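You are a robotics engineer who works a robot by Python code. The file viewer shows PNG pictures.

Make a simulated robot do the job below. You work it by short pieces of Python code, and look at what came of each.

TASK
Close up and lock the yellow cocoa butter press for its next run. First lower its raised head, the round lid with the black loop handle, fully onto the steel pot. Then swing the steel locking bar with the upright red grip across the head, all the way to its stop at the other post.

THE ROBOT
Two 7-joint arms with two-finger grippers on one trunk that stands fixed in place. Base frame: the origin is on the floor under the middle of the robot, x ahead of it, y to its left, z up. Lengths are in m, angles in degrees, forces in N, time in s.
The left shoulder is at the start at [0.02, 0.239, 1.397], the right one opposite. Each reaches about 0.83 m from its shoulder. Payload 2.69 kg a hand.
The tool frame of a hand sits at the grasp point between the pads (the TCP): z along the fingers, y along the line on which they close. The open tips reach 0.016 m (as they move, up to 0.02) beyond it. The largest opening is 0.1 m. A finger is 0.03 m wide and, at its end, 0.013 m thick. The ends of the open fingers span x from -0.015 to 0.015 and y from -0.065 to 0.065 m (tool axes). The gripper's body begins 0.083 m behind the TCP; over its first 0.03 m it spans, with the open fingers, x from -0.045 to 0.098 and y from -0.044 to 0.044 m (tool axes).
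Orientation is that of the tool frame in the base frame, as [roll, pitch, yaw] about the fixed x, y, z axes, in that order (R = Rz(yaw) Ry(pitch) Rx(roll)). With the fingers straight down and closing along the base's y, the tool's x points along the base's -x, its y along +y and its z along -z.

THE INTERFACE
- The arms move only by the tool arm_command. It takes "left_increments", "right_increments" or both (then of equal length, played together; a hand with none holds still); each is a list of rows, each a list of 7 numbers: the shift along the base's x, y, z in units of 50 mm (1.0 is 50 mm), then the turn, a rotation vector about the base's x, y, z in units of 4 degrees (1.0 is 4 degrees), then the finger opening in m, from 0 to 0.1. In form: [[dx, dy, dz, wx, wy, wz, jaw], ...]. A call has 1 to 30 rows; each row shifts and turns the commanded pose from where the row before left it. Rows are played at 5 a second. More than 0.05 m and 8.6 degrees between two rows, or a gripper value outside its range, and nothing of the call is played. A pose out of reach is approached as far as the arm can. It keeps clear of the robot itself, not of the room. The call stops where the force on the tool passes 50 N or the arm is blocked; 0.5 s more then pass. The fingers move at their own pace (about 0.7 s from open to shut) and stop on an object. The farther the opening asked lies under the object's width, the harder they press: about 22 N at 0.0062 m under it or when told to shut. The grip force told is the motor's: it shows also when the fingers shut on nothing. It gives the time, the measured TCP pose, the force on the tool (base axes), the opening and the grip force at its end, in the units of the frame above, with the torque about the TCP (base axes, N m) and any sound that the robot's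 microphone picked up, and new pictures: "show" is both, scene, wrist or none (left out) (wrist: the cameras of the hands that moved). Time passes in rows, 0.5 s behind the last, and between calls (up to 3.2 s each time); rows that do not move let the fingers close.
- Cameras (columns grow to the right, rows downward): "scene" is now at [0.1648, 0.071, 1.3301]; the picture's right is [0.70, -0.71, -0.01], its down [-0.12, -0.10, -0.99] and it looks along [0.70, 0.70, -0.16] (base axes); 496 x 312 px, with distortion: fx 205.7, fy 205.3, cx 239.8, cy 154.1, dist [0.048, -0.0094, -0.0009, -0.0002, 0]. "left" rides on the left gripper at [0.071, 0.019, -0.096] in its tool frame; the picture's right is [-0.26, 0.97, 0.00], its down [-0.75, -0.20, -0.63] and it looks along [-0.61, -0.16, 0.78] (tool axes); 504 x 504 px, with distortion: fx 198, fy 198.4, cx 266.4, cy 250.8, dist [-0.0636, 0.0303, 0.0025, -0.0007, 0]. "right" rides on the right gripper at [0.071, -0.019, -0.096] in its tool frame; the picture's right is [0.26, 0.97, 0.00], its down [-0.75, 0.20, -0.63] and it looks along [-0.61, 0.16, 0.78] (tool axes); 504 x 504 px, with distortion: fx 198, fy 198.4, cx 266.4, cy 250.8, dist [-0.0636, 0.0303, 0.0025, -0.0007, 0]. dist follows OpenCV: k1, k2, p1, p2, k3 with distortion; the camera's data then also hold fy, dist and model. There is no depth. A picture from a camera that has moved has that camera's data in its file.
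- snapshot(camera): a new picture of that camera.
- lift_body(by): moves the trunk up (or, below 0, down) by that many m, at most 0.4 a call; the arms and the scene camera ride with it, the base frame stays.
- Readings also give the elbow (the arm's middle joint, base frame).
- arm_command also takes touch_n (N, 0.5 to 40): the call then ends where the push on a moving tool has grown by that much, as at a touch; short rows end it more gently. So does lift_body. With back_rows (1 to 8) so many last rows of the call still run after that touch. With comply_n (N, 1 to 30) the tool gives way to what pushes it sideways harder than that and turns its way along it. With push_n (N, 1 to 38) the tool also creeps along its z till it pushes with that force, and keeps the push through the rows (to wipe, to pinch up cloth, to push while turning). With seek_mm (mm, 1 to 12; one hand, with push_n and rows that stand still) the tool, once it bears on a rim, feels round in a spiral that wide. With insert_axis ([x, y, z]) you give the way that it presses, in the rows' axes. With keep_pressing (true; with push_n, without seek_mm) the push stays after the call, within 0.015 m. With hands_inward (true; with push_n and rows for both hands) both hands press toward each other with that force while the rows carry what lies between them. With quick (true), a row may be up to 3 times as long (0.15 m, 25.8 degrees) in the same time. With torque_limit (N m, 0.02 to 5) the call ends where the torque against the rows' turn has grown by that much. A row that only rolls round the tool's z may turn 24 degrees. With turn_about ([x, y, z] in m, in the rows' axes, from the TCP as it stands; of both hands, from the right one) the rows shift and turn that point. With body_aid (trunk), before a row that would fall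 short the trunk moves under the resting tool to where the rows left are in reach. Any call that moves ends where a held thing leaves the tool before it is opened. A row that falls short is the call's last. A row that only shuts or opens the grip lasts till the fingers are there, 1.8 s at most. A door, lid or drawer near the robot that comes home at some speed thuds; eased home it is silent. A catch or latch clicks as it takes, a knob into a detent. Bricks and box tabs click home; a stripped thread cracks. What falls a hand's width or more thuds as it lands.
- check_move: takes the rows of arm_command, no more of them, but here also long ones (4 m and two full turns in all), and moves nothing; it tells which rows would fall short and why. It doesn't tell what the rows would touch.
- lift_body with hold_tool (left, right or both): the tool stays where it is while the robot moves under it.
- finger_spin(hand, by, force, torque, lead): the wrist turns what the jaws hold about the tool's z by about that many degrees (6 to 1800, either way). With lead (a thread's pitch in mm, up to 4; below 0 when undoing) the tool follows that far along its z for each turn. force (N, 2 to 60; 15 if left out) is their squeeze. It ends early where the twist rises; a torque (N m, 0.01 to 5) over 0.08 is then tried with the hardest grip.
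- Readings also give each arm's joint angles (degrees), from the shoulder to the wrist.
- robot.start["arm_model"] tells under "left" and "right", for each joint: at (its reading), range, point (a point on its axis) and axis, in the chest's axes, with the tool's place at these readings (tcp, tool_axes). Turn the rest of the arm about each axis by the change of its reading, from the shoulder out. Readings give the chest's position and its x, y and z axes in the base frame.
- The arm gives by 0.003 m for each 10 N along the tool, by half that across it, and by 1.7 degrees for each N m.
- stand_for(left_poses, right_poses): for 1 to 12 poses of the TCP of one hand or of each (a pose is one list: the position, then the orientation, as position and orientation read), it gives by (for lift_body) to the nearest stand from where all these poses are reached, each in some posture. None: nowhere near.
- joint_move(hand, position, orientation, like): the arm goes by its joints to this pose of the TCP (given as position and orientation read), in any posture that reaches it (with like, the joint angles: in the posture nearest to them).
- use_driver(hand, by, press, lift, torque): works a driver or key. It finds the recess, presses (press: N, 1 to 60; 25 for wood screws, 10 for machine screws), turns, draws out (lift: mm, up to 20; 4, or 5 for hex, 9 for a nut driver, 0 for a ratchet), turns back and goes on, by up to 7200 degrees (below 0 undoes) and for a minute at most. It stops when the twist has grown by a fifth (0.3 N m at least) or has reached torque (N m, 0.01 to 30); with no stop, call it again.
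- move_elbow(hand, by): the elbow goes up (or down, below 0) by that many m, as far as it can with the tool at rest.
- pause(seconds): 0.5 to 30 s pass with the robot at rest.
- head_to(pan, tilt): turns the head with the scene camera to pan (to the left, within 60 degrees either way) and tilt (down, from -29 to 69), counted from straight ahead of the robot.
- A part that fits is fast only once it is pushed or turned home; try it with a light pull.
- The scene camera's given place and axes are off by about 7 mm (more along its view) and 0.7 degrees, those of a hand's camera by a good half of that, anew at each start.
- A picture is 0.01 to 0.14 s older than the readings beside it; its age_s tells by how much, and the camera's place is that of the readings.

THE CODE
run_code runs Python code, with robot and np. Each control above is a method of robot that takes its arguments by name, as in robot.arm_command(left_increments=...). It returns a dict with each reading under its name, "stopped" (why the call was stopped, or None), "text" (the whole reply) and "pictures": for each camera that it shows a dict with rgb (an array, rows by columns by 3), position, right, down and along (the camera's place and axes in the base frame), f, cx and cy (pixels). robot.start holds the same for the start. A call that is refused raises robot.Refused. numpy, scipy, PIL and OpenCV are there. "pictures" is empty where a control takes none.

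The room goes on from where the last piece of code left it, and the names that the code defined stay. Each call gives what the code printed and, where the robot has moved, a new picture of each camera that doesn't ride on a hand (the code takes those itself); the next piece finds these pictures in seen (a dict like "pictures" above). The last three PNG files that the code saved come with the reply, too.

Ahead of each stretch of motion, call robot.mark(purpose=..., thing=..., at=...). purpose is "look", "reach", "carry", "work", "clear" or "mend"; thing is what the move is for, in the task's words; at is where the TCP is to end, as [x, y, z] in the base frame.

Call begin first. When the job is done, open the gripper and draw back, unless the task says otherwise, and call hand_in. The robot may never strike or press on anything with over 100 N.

Request:
begin()

```text
The code runs in /workdir/runs/start0.
time: 0.0
left_position: [0.3506, 0.4517, 1.5645]
left_orientation: [-179.8, 0.0, -179.9]
left_force: [0.2, 0.0, -0.2]
left_ft_torque: [0.06, 0.03, 0.01]
left_gripper_width: 0.1002
left_grip_force: 0.1
left_joint angles: [164.5, -4.3, -52.7, 75.3, 15.9, -97.7, -49.0]
left_elbow: [0.127, 0.237, 1.7041]
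right_position: [0.3002, 0.0134, 1.6021]
right_orientation: [-179.8, 0.0, -179.9]
right_force: [-0.1, 0.3, 0.3]
right_ft_torque: [0.01, -0.01, -0.01]
right_gripper_width: 0.1001
right_grip_force: 0.1
right_joint angles: [162.3, 2.7, 68.1, 68.7, -19.1, -105.9, 61.6]
right_elbow: [0.1292, -0.2294, 1.7052]
trunk travel left (down, up): [-0.624, 0.066]
chest position: [0.0242, -0.0013, 1.3976]
chest axes: [[0.9999, 0.0002, -0.0172], [-0.0002, 1.0, -0.0001], [0.0172, 0.0001, 0.9999]]
head pan, tilt: [44.7, 8.2]
at 0 s; pictures: scene
```

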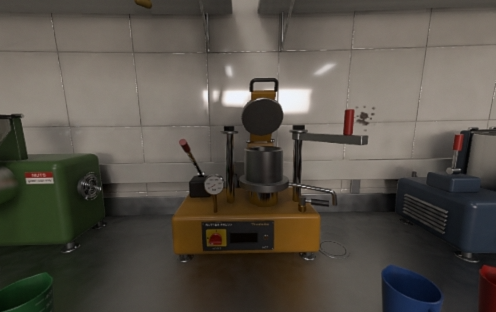

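```python
import cv2, json
from PIL import Image
print(robot.start.keys())
print(json.dumps(robot.start['arm_model'],default=str)[:3000])
P={}
for c in ['scene','left','right']:
    r=robot.snapshot(camera=c)
    p=r['pictures'][c]; P[c]=p
    print(c,{k:v for k,v in p.items() if k!='rgb'})
    im=Image.fromarray(p['rgb']); 
    im.resize((im.width*2,im.height*2),Image.LANCZOS).save(c+'.png')
```

```text
dict_keys(['stopped', 'text', 'time', 'left_position', 'left_orientation', 'left_force', 'left_ft_torque', 'left_gripper_width', 'left_grip_force', 'left_joint angles', 'left_elbow', 'right_position', 'right_orientation', 'right_force', 'right_ft_torque', 'right_gripper_width', 'right_grip_force', 'right_joint angles', 'right_elbow', 'trunk travel left (down, up)', 'chest position', 'chest axes', 'head pan, tilt', 'pictures', 'arm_model'])
{"left": {"at": [164.48, -4.35, -52.71, 75.26, 15.93, -97.71, -48.97], "range": [[-66.0, 170.0], [-23.0, 147.0], [-147.0, 147.0], [2.0, 144.0], [-164.0, 164.0], [-115.0, 115.0], [-172.0, 172.0]], "point": [[-0.004, 0.1697, 0.0004], [-0.004, 0.2387, 0.0004], [0.0202, 0.2314, 0.0938], [0.0944, 0.2377, 0.3088], [0.1585, 0.3008, 0.3519], [0.2892, 0.4522, 0.3833], [0.2911, 0.452, 0.3283]], "axis": [[0.0, -1.0, -0.0001], [-0.968, 0.0, 0.2509], [-0.2502, 0.0759, -0.9652], [-0.7586, 0.6041, 0.2441], [-0.6455, -0.7478, -0.1551], [0.7538, -0.6565, 0.0281], [-0.035, 0.0025, 0.9994]], "slides": [false, false, false, false, false, false, false], "tcp": [0.2964, 0.4516, 0.1784], "tool_axes": [[-0.9994, 0.0, -0.035], [0.0001, 1.0, -0.0025], [0.035, -0.0025, -0.9994]]}, "right": {"at": [162.33, 2.69, 68.12, 68.65, -19.11, -105.94, 61.59], "range": [[-66.0, 170.0], [-23.0, 147.0], [-147.0, 147.0], [2.0, 144.0], [-164.0, 164.0], [-115.0, 115.0], [-172.0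, 172.0]], "point": [[-0.004, -0.1699, 0.0004], [-0.004, -0.2389, 0.0004], [0.0237, -0.2434, 0.0929], [0.0994, -0.2266, 0.3069], [0.146, -0.1573, 0.3614], [0.2368, 0.0139, 0.4196], [0.2387, 0.0137, 0.3646]], "axis": [[0.0, -1.0, -0.0001], [0.9579, 0.0, -0.2872], [0.2868, -0.0471, 0.9568], [-0.8839, 0.3722, 0.2833], [0.4485, 0.8462, 0.2876], [0.8786, -0.4765, 0.0318], [0.0345, -0.0032, -0.9994]], "slides": [false, false, false, false, false, false, false], "tcp": [0.2439, 0.0133, 0.2147], "tool_axes": [[-0.9994, 0.0009, -0.0345], [0.001, 1.0, -0.0031], [0.0345, -0.0032, -0.9994]]}}
scene {'position': array([0.1648, 0.071 , 1.3301]), 'right': array([ 0.7029, -0.7112, -0.012 ]), 'down': array([-0.1189, -0.1008, -0.9878]), 'along': array([ 0.7013,  0.6957, -0.1554]), 'f': 205.7, 'cx': 239.8, 'cy': 154.1, 'fy': 205.3, 'dist': array([ 0.048 , -0.0094, -0.0009, -0.0002,  0.    ]), 'model': 'radial', 'age_s': 0.024}
left {'position': array([0.2797, 0.47  , 1.6608]), 'right': array([ 0.2577,  0.9662, -0.0022]), 'down': array([ 0.7508, -0.1988,  0.6299]), 'along': array([ 0.6082, -0.1639, -0.7766]), 'f': 198.0, 'cx': 266.4, 'cy': 250.8, 'fy': 198.4, 'dist': array([-0.0636,  0.0303,  0.0025, -0.0007,  0.    ]), 'model': 'radial', 'age_s': 0.039}
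right {'position': array([ 0.2294, -0.0054,  1.7002]), 'right': array([-0.2565,  0.9666, -0.0042]), 'down': array([0.7504, 0.2019, 0.6293]), 'along': array([ 0.6091,  0.1583, -0.7771]), 'f': 198.0, 'cx': 266.4, 'cy': 250.8, 'fy': 198.4, 'dist': array([-0.0636,  0.0303,  0.0025, -0.0007,  0.    ]), 'model': 'radial', 'age_s': 0.045}
at 0 s; pictures: scene.png, left.png, right.png
```

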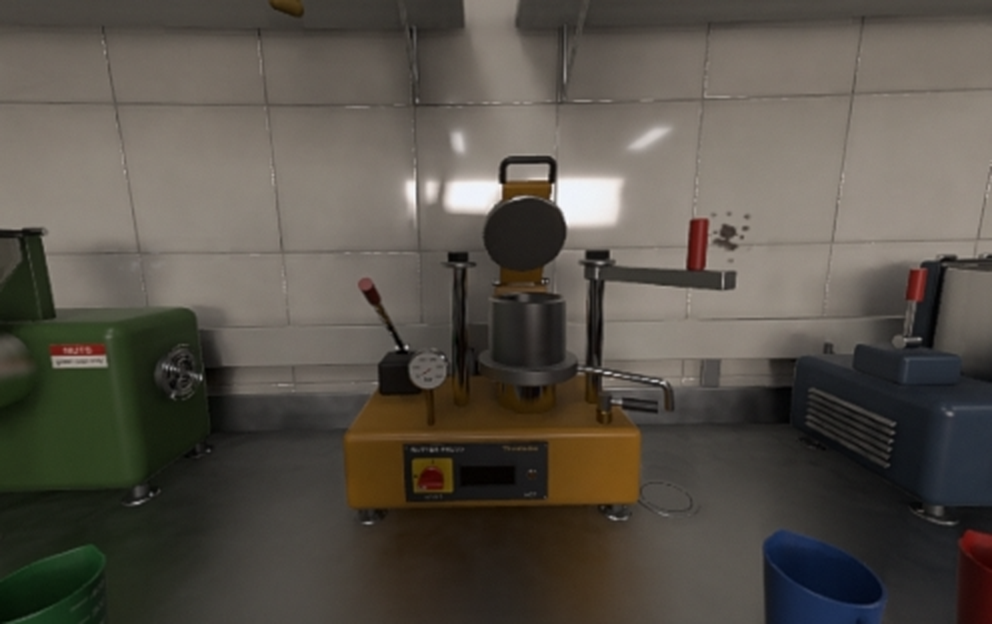

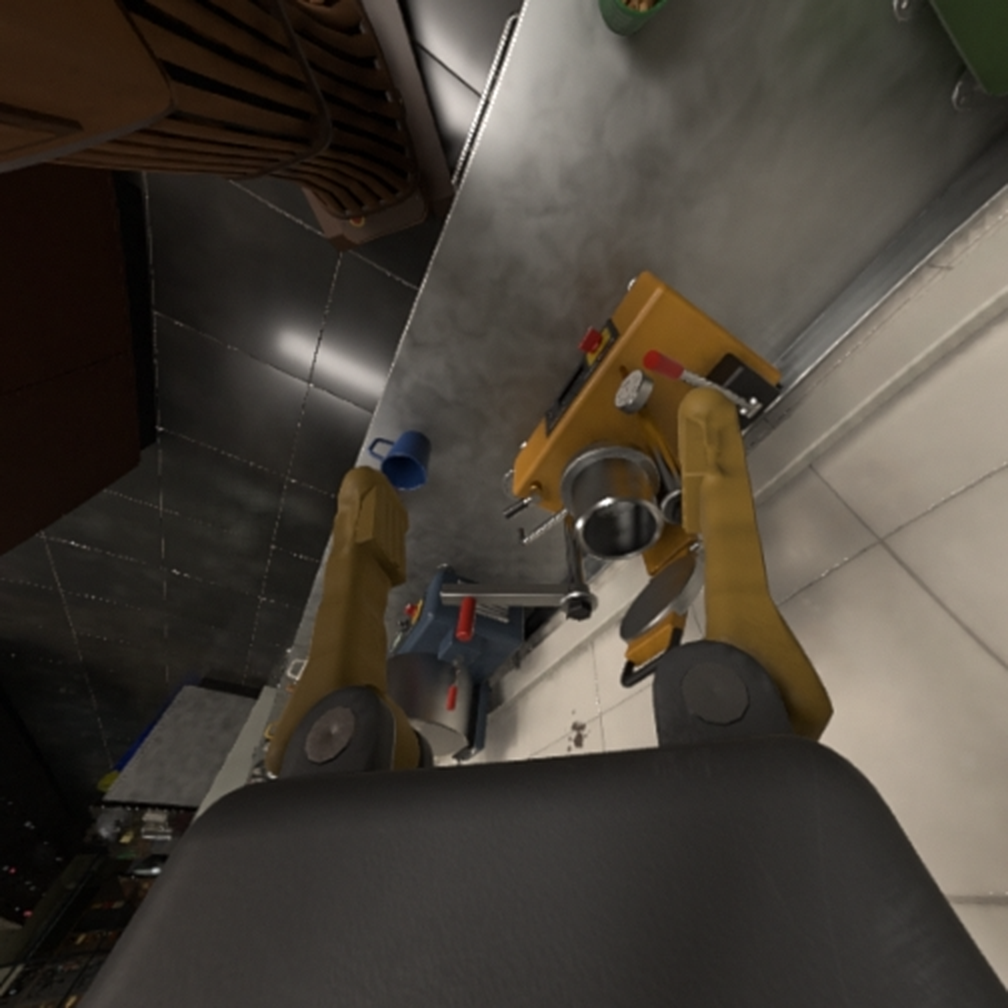

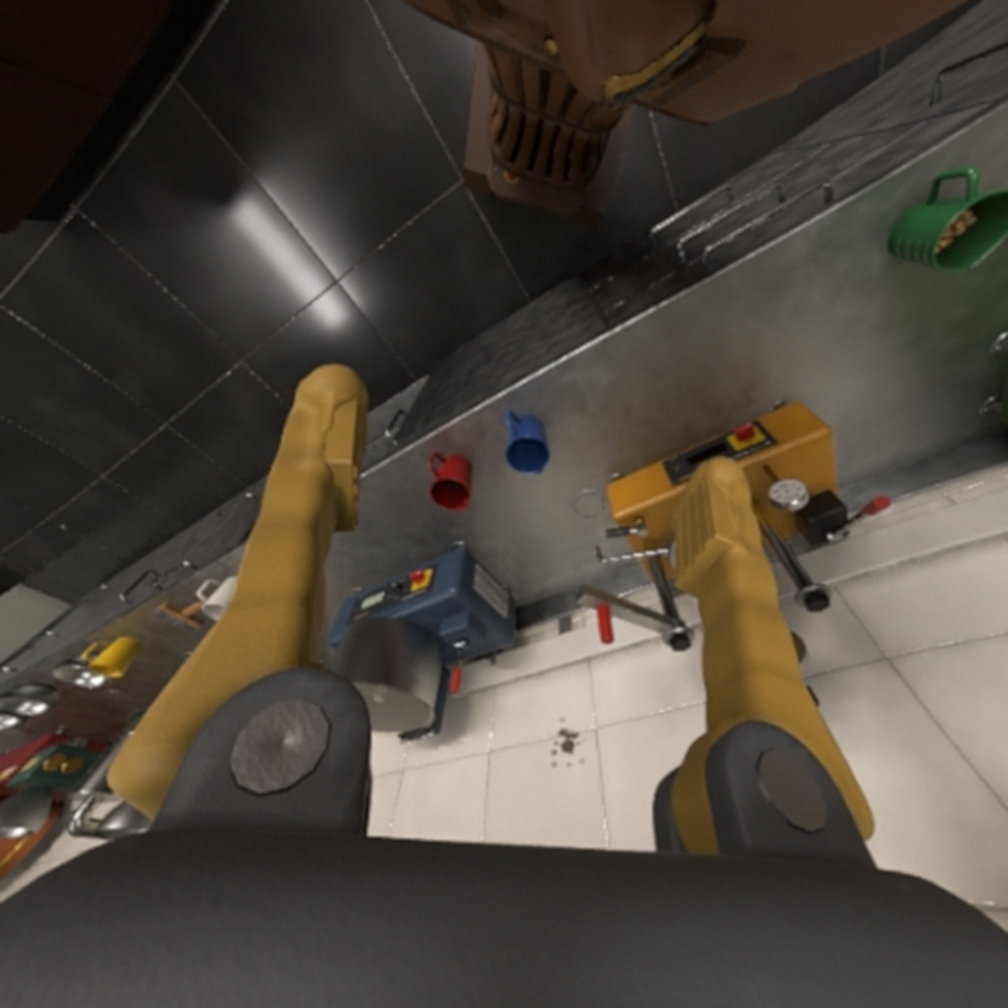

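```python
from PIL import ImageDraw
def K(p): return np.array([[p['f'],0,p['cx']],[0,p['fy'],p['cy']],[0,0,1]])
def Rm(p): return np.array([p['right'],p['down'],p['along']]).T
def ray(p,uv):
    x=cv2.undistortPointsIter(np.array([[uv]],float),K(p),np.array(p['dist']),None,None,(3,100,1e-9))[0,0]
    d=Rm(p)@np.array([x[0],x[1],1]); return np.array(p['position']),d/np.linalg.norm(d)
def proj(p,X):
    X=np.atleast_2d(np.array(X,float)); Xc=(X-p['position'])@Rm(p)
    return cv2.projectPoints(Xc,np.zeros(3),np.zeros(3),K(p),np.array(p['dist']))[0][:,0]
def tri(obs):
    A=np.zeros((3,3));b=np.zeros(3)
    for p,uv in obs:
        o,d=ray(p,uv);M=np.eye(3)-np.outer(d,d);A+=M;b+=M@o
    X=np.linalg.solve(A,b)
    return X,[np.round(proj(p,X)[0]-uv,1).tolist() for p,uv in obs]
def onz(p,uv,z):
    o,d=ray(p,uv);return o+d*(z-o[2])/d[2]
def crop(p,box,s,name,pts=None,gamma=1.0,step=10):
    a=p['rgb']
    if gamma!=1: a=(255*(a/255.)**gamma).astype(np.uint8)
    im=Image.fromarray(a).crop(box);im=im.resize((im.width*s,im.height*s),Image.BICUBIC)
    d=ImageDraw.Draw(im)
    for u in range((box[0]//step+1)*step,box[2],step):
        x=(u-box[0]+.5)*s;d.line([(x,0),(x,8)],fill='cyan');d.text((x-8,9),str(u),fill='cyan')
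    for v in range((box[1]//step+1)*step,box[3],step):
        y=(v-box[1]+.5)*s;d.line([(0,y),(8,y)],fill='cyan');d.text((10,y-5),str(v),fill='cyan')
        for u in range((box[0]//step+1)*step,box[2],step):
            x=(u-box[0]+.5)*s; d.ellipse([x-1,y-1,x+1,y+1],fill='cyan')
    if pts is not None:
        for u,v in proj(p,pts):
            x=(u-box[0]+.5)*s;y=(v-box[1]+.5)*s;d.ellipse([x-2,y-2,x+2,y+2],fill='lime')
    im.save(name)
crop(P['scene'],(210,70,380,215),7,'a.png',gamma=.7)
crop(P['left'],(210,205,370,355),7,'b.png',gamma=.7)
crop(P['right'],(280,190,460,360),6,'c.png',gamma=.7)
```

```text
at 0 s; pictures: a.png, b.png, c.png
```

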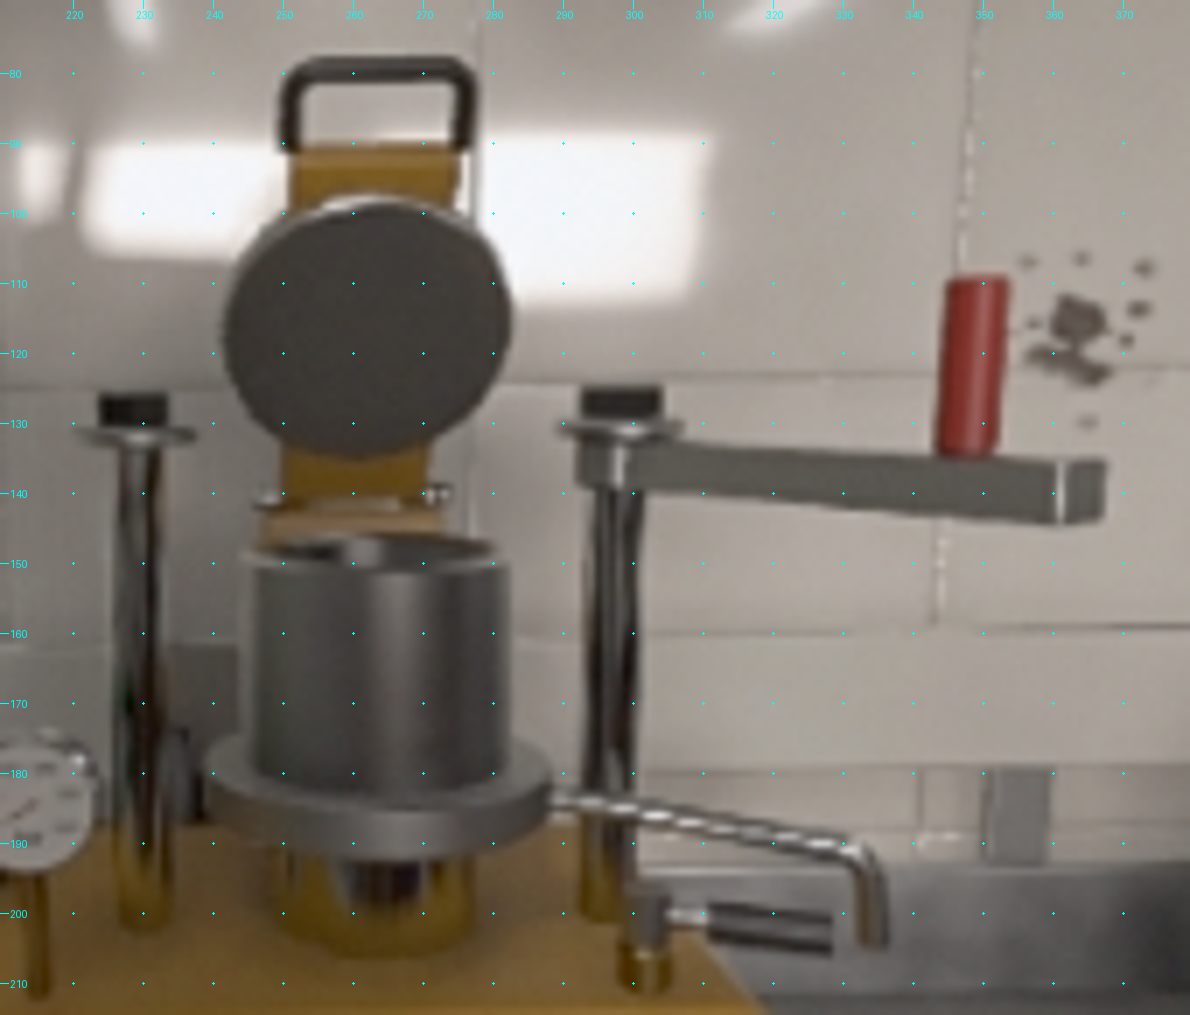

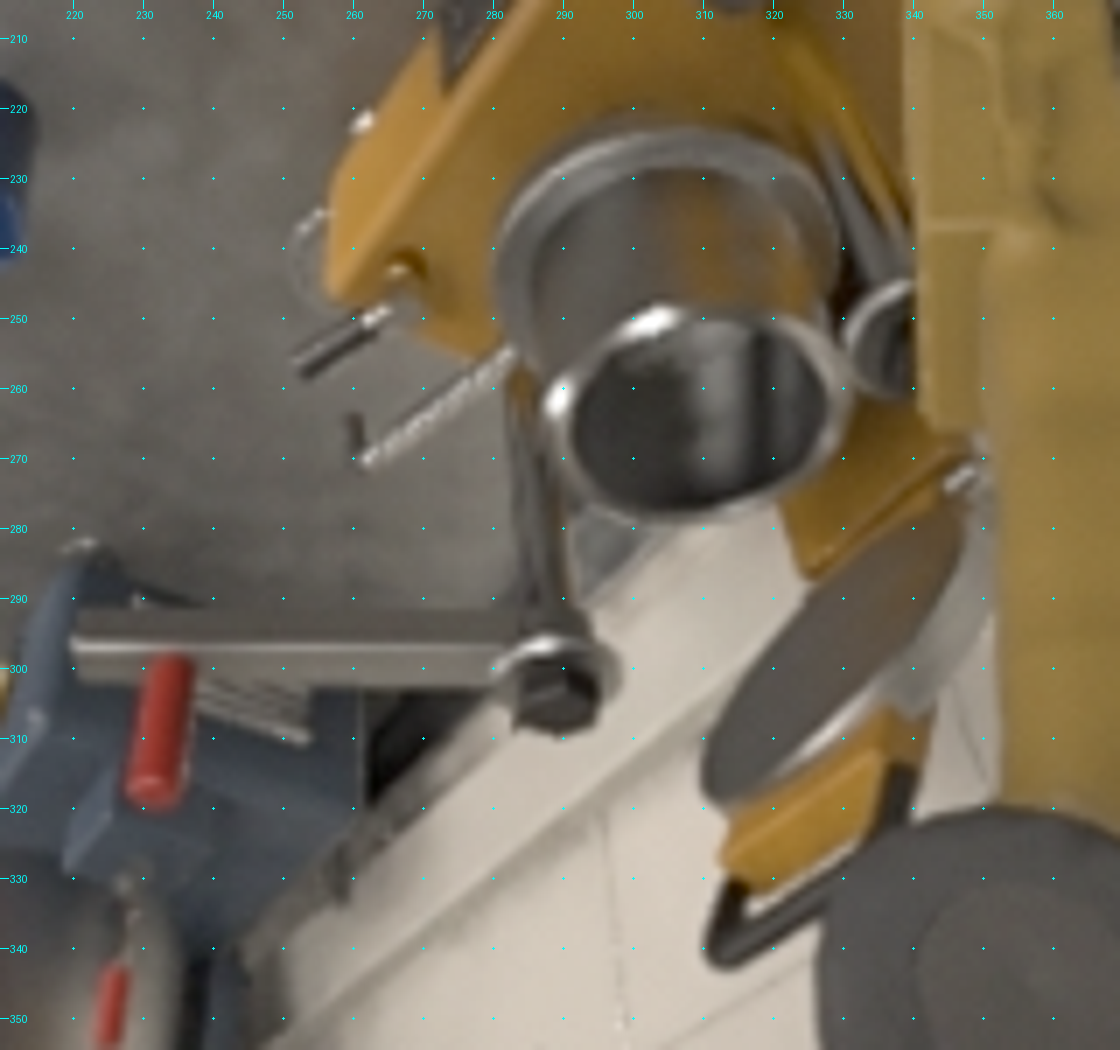

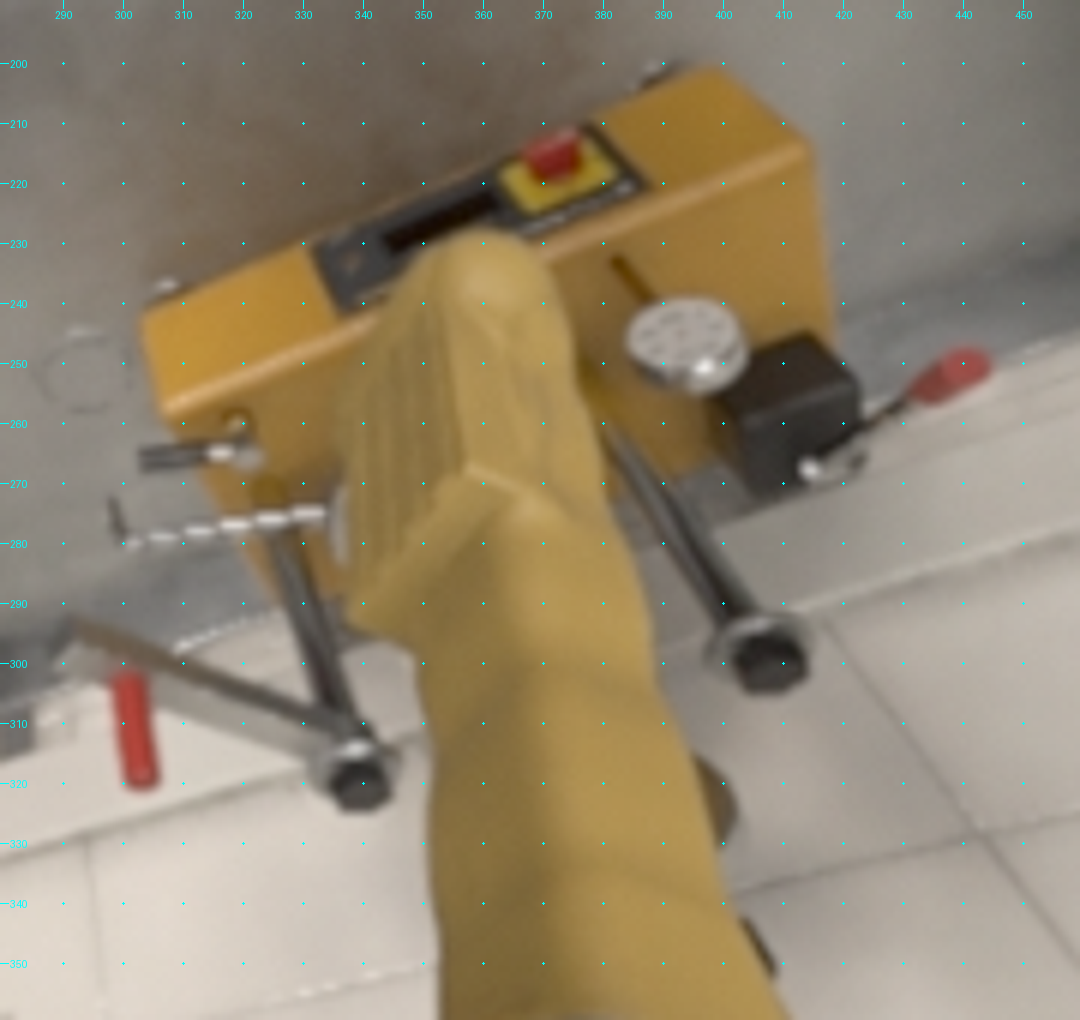

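```python
np.set_printoptions(precision=4,suppress=True)
S,L,Rr=P['scene'],P['left'],P['right']
F={
'postR_top':[(S,(298.3,124.7)),(L,(289,305.3)),(Rr,(339.3,320.8))],
'postL_top':[(S,(228.5,125.7)),(Rr,(408,300.8))],
'grip_top':[(S,(349.2,109)),(L,(231.3,317.3)),(Rr,(303,319.3))],
'grip_bot':[(S,(347.5,134.5)),(L,(233.5,300)),(Rr,(300.7,302.8))],
'spout_tip':[(S,(334.3,204.7)),(L,(260,263.8)),(Rr,(298.3,272.6))],
'valve_end':[(S,(328.2,203.2)),(L,(252,257.5)),(Rr,(302.8,266.3))],
'handle_cornerR':[(S,(275.3,80)),(L,(312.5,341))],
'handle_rootR':[(S,(275.5,90.5)),(L,(315.5,330))],
'pot_top':[(S,(263.2,148.6)),(L,(309.3,263.7))],
'lid_c':[(S,(262,116.6)),(L,(328.3,298.7))],
'hingeL':[(S,(246.5,141)),(L,(348,271.5))],
'bar_end_topL':[(S,(361,135.5)),(L,(219.7,296.7))],
'gauge':[(S,(213.7,185)),(L,(313.8,195.5)),(Rr,(393.3,245))],
}
X={}
for k,o in F.items():
    X[k],e=tri(o);print(k,X[k],e)
```

```text
postR_top [0.7687 0.406  1.3159] [[-0.0, 0.7], [-0.4, 1.3], [0.7, -0.4]]
postL_top [0.6089 0.5623 1.3184] [[-0.4, -0.1], [-0.4, 0.0]]
grip_top [0.7301 0.2473 1.3551] [[0.6, 0.7], [-0.2, 1.9], [1.0, -1.1]]
grip_bot [0.7301 0.2467 1.2938] [[0.7, 0.1], [0.2, 1.1], [0.6, -0.9]]
spout_tip [0.8104 0.2982 1.0654] [[-0.3, 0.9], [-0.4, 1.0], [0.6, -0.2]]
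valve_end [0.7427 0.2888 1.095 ] [[0.6, 0.4], [0.0, 0.5], [0.6, -0.3]]
handle_cornerR [0.7119 0.4579 1.4538] [[-0.2, 0.2], [-0.2, 0.3]]
handle_rootR [0.7253 0.4675 1.4241] [[-0.6, 0.6], [-0.6, 1.0]]
pot_top [0.6895 0.4872 1.2411] [[-0.8, 0.5], [-0.4, 0.9]]
lid_c [0.7212 0.5162 1.3457] [[-0.2, 0.2], [-0.2, 0.4]]
hingeL [0.7281 0.5933 1.2589] [[0.1, -0.1], [0.1, -0.1]]
bar_end_topL [0.7022 0.2121 1.2933] [[-0.5, 0.4], [-0.3, 0.4]]
gauge [0.5226 0.5376 1.1479] [[-0.6, -0.1], [-0.2, -1.2], [-0.9, 1.0]]
at 0 s; pictures: none, as the robot has not moved
```

```python
from scipy.spatial.transform import Rotation as Ro, Slerp
from scipy.optimize import least_squares
C=(X['postR_top']+X['postL_top'])/2; C[2]=0
U=X['postR_top']-X['postL_top'];U[2]=0;print(np.linalg.norm(U));U/=np.linalg.norm(U);Z=np.array([0,0,1.]);B=np.cross(Z,U)
def W(u,b,z): return C+u*U+b*B+z*Z
def Pf(x): x=np.array(x)-C; return np.array([x@U,x@B,x[2]])
for k in X: print(k,Pf(X[k]))
print(C,U,B)
am=robot.start['arm_model']['left']
cp=np.array(robot.start['chest position']);ca=np.array(robot.start['chest axes']).T
def fk(q):
    Rt=np.eye(3);t=np.zeros(3);pts=[]
    for i in range(7):
        a=np.array(am['axis'][i]);a=a/np.linalg.norm(a);p=np.array(am['point'][i])
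        pts.append(cp+ca@(Rt@p+t))
        Ri=Ro.from_rotvec(a*np.radians(q[i]-am['at'][i])).as_matrix()
        t=Rt@(p-Ri@p)+t;Rt=Rt@Ri
    return cp+ca@(Rt@np.array(am['tcp'])+t),ca@Rt@np.array(am['tool_axes']).T,np.array(pts)
print(fk(am['at']))
def Rtool(head,pitch,camup):
    h,p=np.radians([head,pitch]);z=np.array([np.cos(h)*np.cos(p),np.sin(h)*np.cos(p),-np.sin(p)])
    y=np.array([-np.sin(h),np.cos(h),0])*(-1 if camup else 1)
    return np.array([np.cross(y,z),y,z]).T
lo,hi=np.array(am['range']).T
def ik(p,R,q0):
    def f(q):
        a,b,_=fk(q);return np.r_[(a-p)*1000,Ro.from_matrix(b@R.T).as_rotvec()*300,(q-q0)*0.01]
    s=least_squares(f,np.clip(q0,lo+1e-3,hi-1e-3),bounds=(lo,hi));return s.x,np.linalg.norm(s.fun[:6])
def eul(R): return Ro.from_matrix(R).as_euler('xyz',degrees=True)
hB=np.degrees(np.arctan2(B[1],B[0]))
for cu in (0,1):
    print('camup',cu)
    for nm,p,h,pi in [('lid0',W(0,0,1.454),hB,60),('lid0',W(0,0,1.454),hB,50),('lid0',W(0,0,1.454),hB,40),('lid1',W(0,-.117,1.255),hB,10),('bar0',[.73,.247,1.335],30,35),('bar0',[.73,.247,1.335],30,50),('bar1',[.651,.521,1.335],-10,35),('bar1',[.651,.521,1.335],0,50)]:
        r=robot.stand_for(left_poses=[list(map(float,np.r_[p,eul(Rtool(h,pi,cu))]))])
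        w=np.array(p)-0.205*Rtool(h,pi,cu)[:,2]
        print(nm,h,pi,round(np.linalg.norm(w-[.02,.239,1.397]),3),r['text'][:200])
```

```text
0.22349916843365422
postR_top [0.1117 0.     1.3159]
postL_top [-0.1117  0.      1.3184]
grip_top [ 0.1952 -0.1403  1.3551]
grip_bot [ 0.1956 -0.1408  1.2938]
spout_tip [ 0.217  -0.0478  1.0654]
valve_end [ 0.1752 -0.1019  1.095 ]
handle_cornerR [ 0.0349 -0.0026  1.4538]
handle_rootR [0.0377 0.0136 1.4241]
pot_top [-0.0016  0.0027  1.2411]
lid_c [0.0008 0.0456 1.3457]
hingeL [-0.0482  0.1055  1.2589]
bar_end_topL [ 0.1999 -0.185   1.2933]
gauge [-0.1562 -0.0781  1.1479]
[0.6888 0.4841 0.    ] [ 0.7146 -0.6995  0.    ] [ 0.6995  0.7146 -0.    ]
(array([0.3235, 0.4504, 1.5708]), array([[-0.9999, -0.0001,  0.0178],
       [-0.0002,  1.    , -0.0026],
       [-0.0178, -0.0026, -0.9999]]), array([[0.0202, 0.1684, 1.3981],
       [0.0202, 0.2374, 1.398 ],
       [0.046 , 0.2301, 1.491 ],
       [0.1239, 0.2364, 1.7047],
       [0.1887, 0.2996, 1.7467],
       [0.3199, 0.451 , 1.7758],
       [0.3208, 0.4508, 1.7208]]))
camup 0
lid0 45.61212905969036 60 0.664 by: None
lid0 45.61212905969036 50 0.633 by: None
lid0 45.61212905969036 40 0.605 by: None
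lid1 45.61212905969036 10 0.459 by: 0.0
bar0 30 35 0.572 by: 0.0
bar0 30 50 0.606 by: None
bar1 -10 35 0.563 by: 0.0
bar1 0 50 0.581 by: 0.0
camup 1
lid0 45.61212905969036 60 0.664 by: None
lid0 45.61212905969036 50 0.633 by: None
lid0 45.61212905969036 40 0.605 by: None
lid1 45.61212905969036 10 0.459 by: 0.0
bar0 30 35 0.572 by: 0.0
bar0 30 50 0.606 by: None
bar1 -10 35 0.563 by: 0.0
bar1 0 50 0.581 by: 0.0
at 0 s; pictures: scene
```

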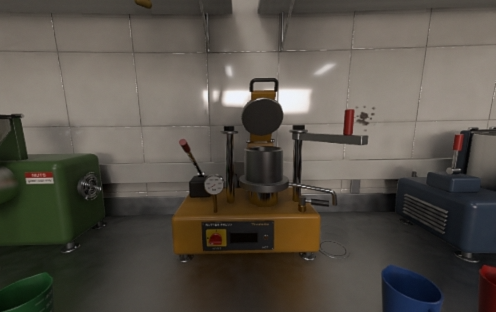

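```python
print(proj(S,[[.3506,.4517+.057,1.5485],[.3235,.4504+.057,1.5548]]))
crop(S,(110,0,180,40),12,'a.png',pts=[[.3506,.4517+.057,1.5485]],gamma=.7)
r=robot.snapshot(camera='left');print(r['text'])
for cu in (0,1):
    print('camup',cu)
    for nm,p,h,pi in [('lid0',W(0,0,1.454),hB,35),('lid0',W(0,0,1.454),hB,30),('lid0',W(0,0,1.454),hB,25),('lid0',W(0,0,1.454),hB,20),('lid0',W(0,0,1.454),hB,10)]:
        r=robot.stand_for(left_poses=[list(map(float,np.r_[p,eul(Rtool(h,pi,cu))]))])
        w=np.array(p)-0.205*Rtool(h,pi,cu)[:,2]
        print(nm,h,pi,round(np.linalg.norm(w-[.02,.239,1.397]),3),r['text'][:200])
```

```text
[[142.8303   5.1597]
 [126.8213  -5.379 ]]
taken
camup 0
lid0 45.61212905969036 35 0.592 by: 0.0
lid0 45.61212905969036 30 0.58 by: 0.0
lid0 45.61212905969036 25 0.569 by: 0.0
lid0 45.61212905969036 20 0.559 by: 0.0
lid0 45.61212905969036 10 0.545 by: 0.0
camup 1
lid0 45.61212905969036 35 0.592 by: 0.0
lid0 45.61212905969036 30 0.58 by: 0.0
lid0 45.61212905969036 25 0.569 by: 0.0
lid0 45.61212905969036 20 0.559 by: 0.0
lid0 45.61212905969036 10 0.545 by: 0.0
at 0 s; pictures: scene, a.png
```

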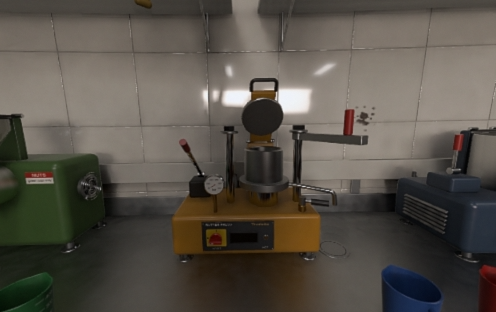

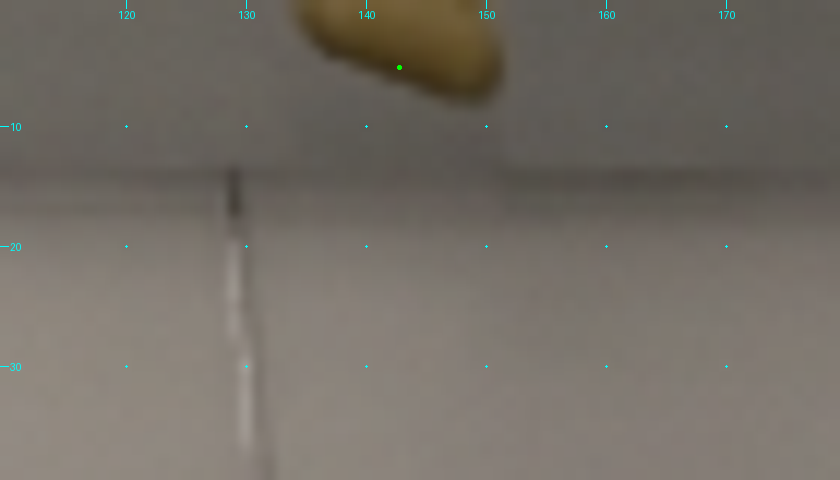

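```python
print('pump',Pf(tri([(S,(182.5,141.5)),(L,(325,179)),(Rr,(441,250))])[0]))
def Rlid(p):
    p=np.radians(p);z=B*np.cos(p)-Z*np.sin(p);x=-U;return np.array([x,np.cross(z,x),z]).T
cur=[np.array(robot.start['left_position']),Ro.from_euler('xyz',robot.start['left_orientation'],degrees=True).as_matrix()]
def rows_of(way,start=None):
    p,R=start or cur;rows=[]
    for q,Q,j in way:
        rows.append([float(v) for v in np.r_[(np.array(q)-p)/.05,np.degrees(Ro.from_matrix(Q@R.T).as_rotvec())/4,j]]);p,R=np.array(q),Q
    return rows
def lidpt(a,r=.223,hb=.105,hz=1.259,u=0): a=np.radians(a);return W(u,hb-r*np.cos(a),hz+r*np.sin(a))
piv=X['postR_top'].copy()
def barpt(az,r=.164,z=1.335): az=np.radians(az);return np.array([piv[0]+r*np.cos(az),piv[1]+r*np.sin(az),z])
for cu in (1,0):
    pb=35 if cu else 45
    way=[(lidpt(61)-.07*Rlid(30)[:,2],Rlid(30),.05),(lidpt(61),Rlid(30),.05)]
    for s in np.linspace(0,1,5)[1:]: way.append((lidpt(61-63*s),Rlid(30-20*s),.01))
    way.append((lidpt(-2)-.06*Rlid(10)[:,2],Rlid(10),.05))
    R0=Rtool(30,pb,cu)
    way.append((barpt(-103.6)-.07*R0[:,2],R0,.06));way.append((barpt(-103.6),R0,.06))
    for s in np.linspace(0,1,9)[1:]: way.append((barpt(-103.6-121*s),Rtool(30-40*s,pb,cu),.02))
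    print(cu,robot.check_move(left_increments=rows_of(way))['text'])
```

```text
pump [-0.2266 -0.137   1.2829]
1 every row is in reach
0 every row is in reach
at 0 s; pictures: scene
```

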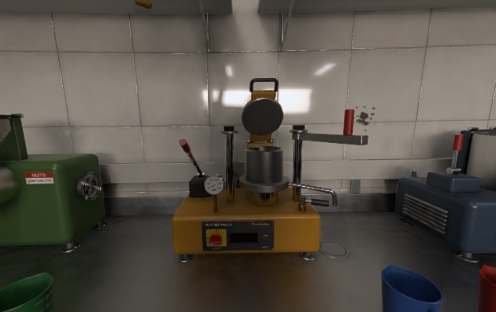

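```python
st,e=tri([(S,(363.5,115)),(L,(289,369)),(Rr,(284,373))]);print(Pf(st),e)
bw=Pf(st)[1]
def onb(p,uv,b):
    o,d=ray(p,uv);return o+d*(b-Pf(o)[1])/(d@B)
for uv in [(129,14),(232,13),(260,12),(207,50),(283,48)]: print(uv,Pf(onb(S,uv,bw)))
def line(p0,R0,j0,p1,R1,j1,n):
    s=np.linspace(0,1,n+1)[1:];s=0.35*s+0.65*(3*s**2-2*s**3)
    sl=Slerp([0,1],Ro.from_matrix([R0,R1]))
    return [(p0+(p1-p0)*t,sl(min(t,1)).as_matrix(),j0+(j1-j0)*t) for t in s]
pre=lidpt(61)-.075*Rlid(30)[:,2]
way=line(cur[0],cur[1],.1,pre,Rlid(30),.05,13)
rows=rows_of(way);print(np.array(rows));print(robot.check_move(left_increments=rows)['text'])
```

```text
[0.4527 0.227  1.3485] [[0.3, 0.3], [0.2, 2.8], [0.5, -2.2]]
(129, 14) [-0.4884  0.227   1.7379]
(232, 13) [-0.0959  0.227   1.7445]
(260, 12) [0.0127 0.227  1.7474]
(207, 50) [-0.1982  0.227   1.6135]
(283, 48) [0.1059 0.227  1.6185]
[[ 0.2201 -0.0123 -0.0553  0.5403 -0.2199 -0.381   0.0981]
 [ 0.3336 -0.0186 -0.0838  0.8189 -0.3333 -0.5774  0.0952]
 [ 0.4264 -0.0238 -0.1071  1.0469 -0.426  -0.7381  0.0916]
 [ 0.4986 -0.0278 -0.1252  1.2242 -0.4982 -0.8631  0.0873]
 [ 0.5502 -0.0307 -0.1381  1.3508 -0.5497 -0.9524  0.0825]
 [ 0.5812 -0.0324 -0.1459  1.4268 -0.5806 -1.006   0.0775]
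 [ 0.5915 -0.033  -0.1485  1.4522 -0.591  -1.0238  0.0725]
 [ 0.5812 -0.0324 -0.1459  1.4268 -0.5806 -1.006   0.0675]
 [ 0.5502 -0.0307 -0.1381  1.3508 -0.5497 -0.9524  0.0627]
 [ 0.4986 -0.0278 -0.1252  1.2242 -0.4982 -0.8631  0.0584]
 [ 0.4264 -0.0238 -0.1071  1.0469 -0.426  -0.7381  0.0548]
 [ 0.3336 -0.0186 -0.0838  0.8189 -0.3333 -0.5774  0.0519]
 [ 0.2201 -0.0123 -0.0553  0.5403 -0.2199 -0.381   0.05  ]]
every row is in reach
at 0 s; pictures: scene
```

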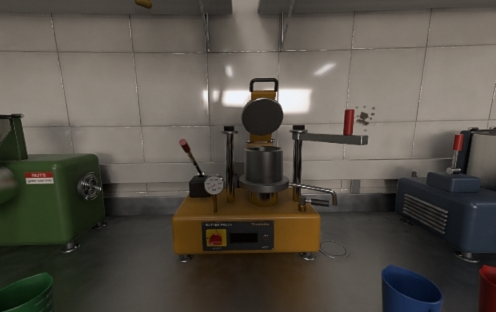

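```python
def go(way,**kw):
    global cur,last
    rows=rows_of(way)
    last=robot.arm_command(left_increments=rows,show='both',**kw)
    if last['stopped'] is None: cur=[np.array(way[-1][0]),way[-1][1]]
    else: cur=[np.array(last['left_position']),Ro.from_euler('xyz',last['left_orientation'],degrees=True).as_matrix()]
    print(last['text']);print('aim',way[-1][0],eul(way[-1][1]),'press frame',Pf(last['left_position']))
    return last
def save(p,name,s=2,gamma=.75):
    im=Image.fromarray((255*(p['rgb']/255.)**gamma).astype(np.uint8));im.resize((im.width*s,im.height*s),Image.LANCZOS).save(name)
robot.mark(purpose='reach',thing='black loop handle of the press head',at=[float(v) for v in lidpt(61)])
r1=go(way)
L1=r1['pictures']['left'];S1=r1['pictures']['scene'];save(L1,'a.png')
```

```text
time: 4.0
left_position: [0.6371, 0.4355, 1.4899]
left_orientation: [120.2, -0.3, 135.5]
left_force: [0.1, -0.7, -0.1]
left_ft_torque: [-0.04, 0.0, 0.0]
left_gripper_width: 0.049
left_grip_force: 0.1
left_joint angles: [141.6, -18.7, -41.4, 79.7, 12.1, -22.5, -60.6]
left_elbow: [0.2329, 0.152, 1.6287]
right_position: [0.2994, 0.0122, 1.6009]
right_orientation: [-179.7, 0.0, -180.0]
right_force: [-0.2, 0.0, 0.0]
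right_ft_torque: [0.02, 0.02, -0.01]
right_gripper_width: 0.1001
right_grip_force: 0.0
right_joint angles: [162.4, 2.8, 68.1, 68.9, -19.1, -105.9, 61.6]
right_elbow: [0.1292, -0.2294, 1.7052]
left joints allow a turn about the tool's z of: [160.0, 0.0]
trunk travel left (down, up): [-0.624, 0.066]
chest position: [0.0239, -0.0014, 1.3972]
chest axes: [[0.9999, 0.0001, -0.0172], [-0.0001, 1.0, 0.0], [0.0172, 0.0, 0.9999]]
head pan, tilt: [44.7, 8.2]
aim [0.6412 0.4355 1.4915] [120.      -0.     135.6121] press frame [-0.0029 -0.0709  1.4899]
at 4 s; pictures: scene, a.png
```

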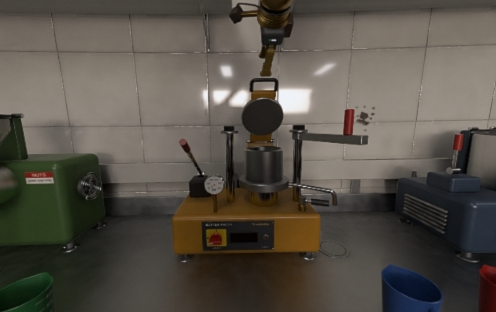

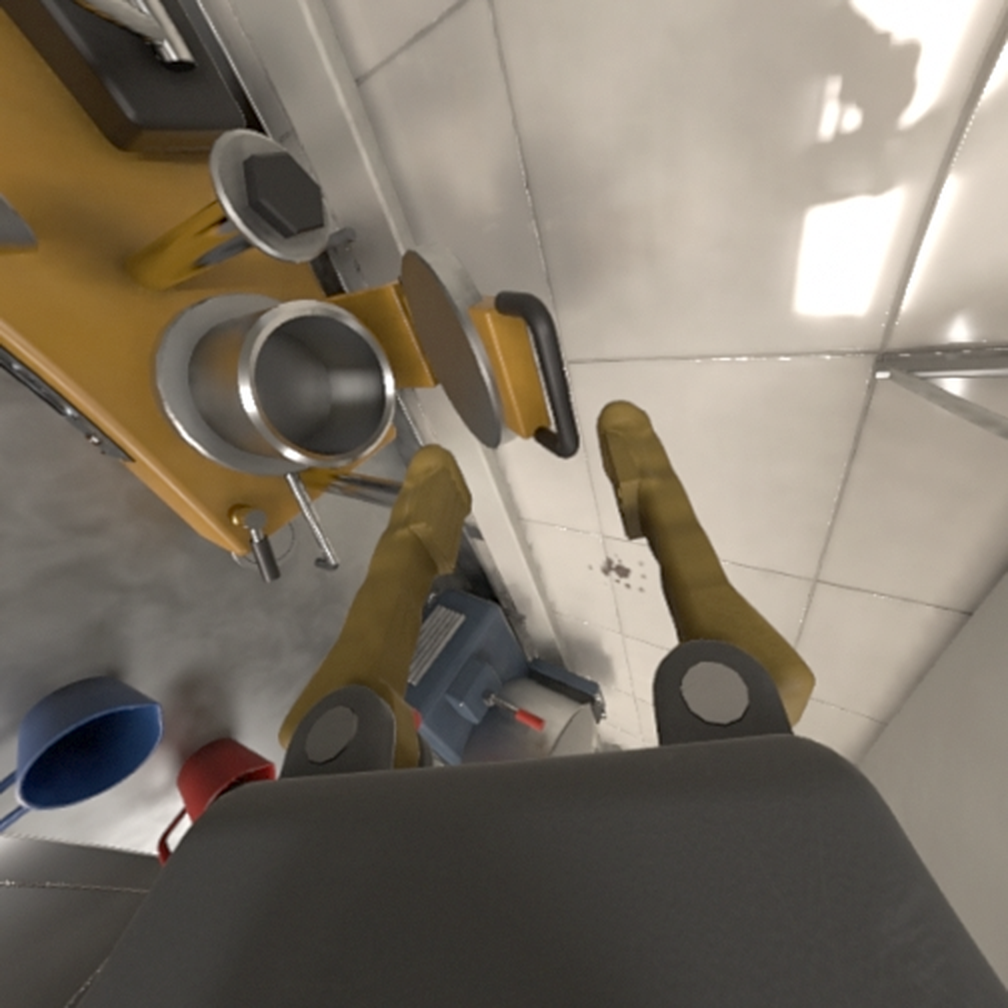

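```python
crop(L1,(190,115,310,240),8,'a.png',pts=[lidpt(61,u=u) for u in (-.035,0,.035)]+[X['lid_c'],X['hingeL'],X['handle_rootR']],gamma=.8)
crop(L1,(90,55,220,240),6,'b.png',pts=[X['pot_top'],X['postL_top']],gamma=.8)
crop(S1,(225,50,305,160),10,'c.png',pts=[lidpt(61,u=u) for u in (-.035,0,.035)],gamma=.7)
```

```text
at 4 s; pictures: a.png, b.png, c.png
```

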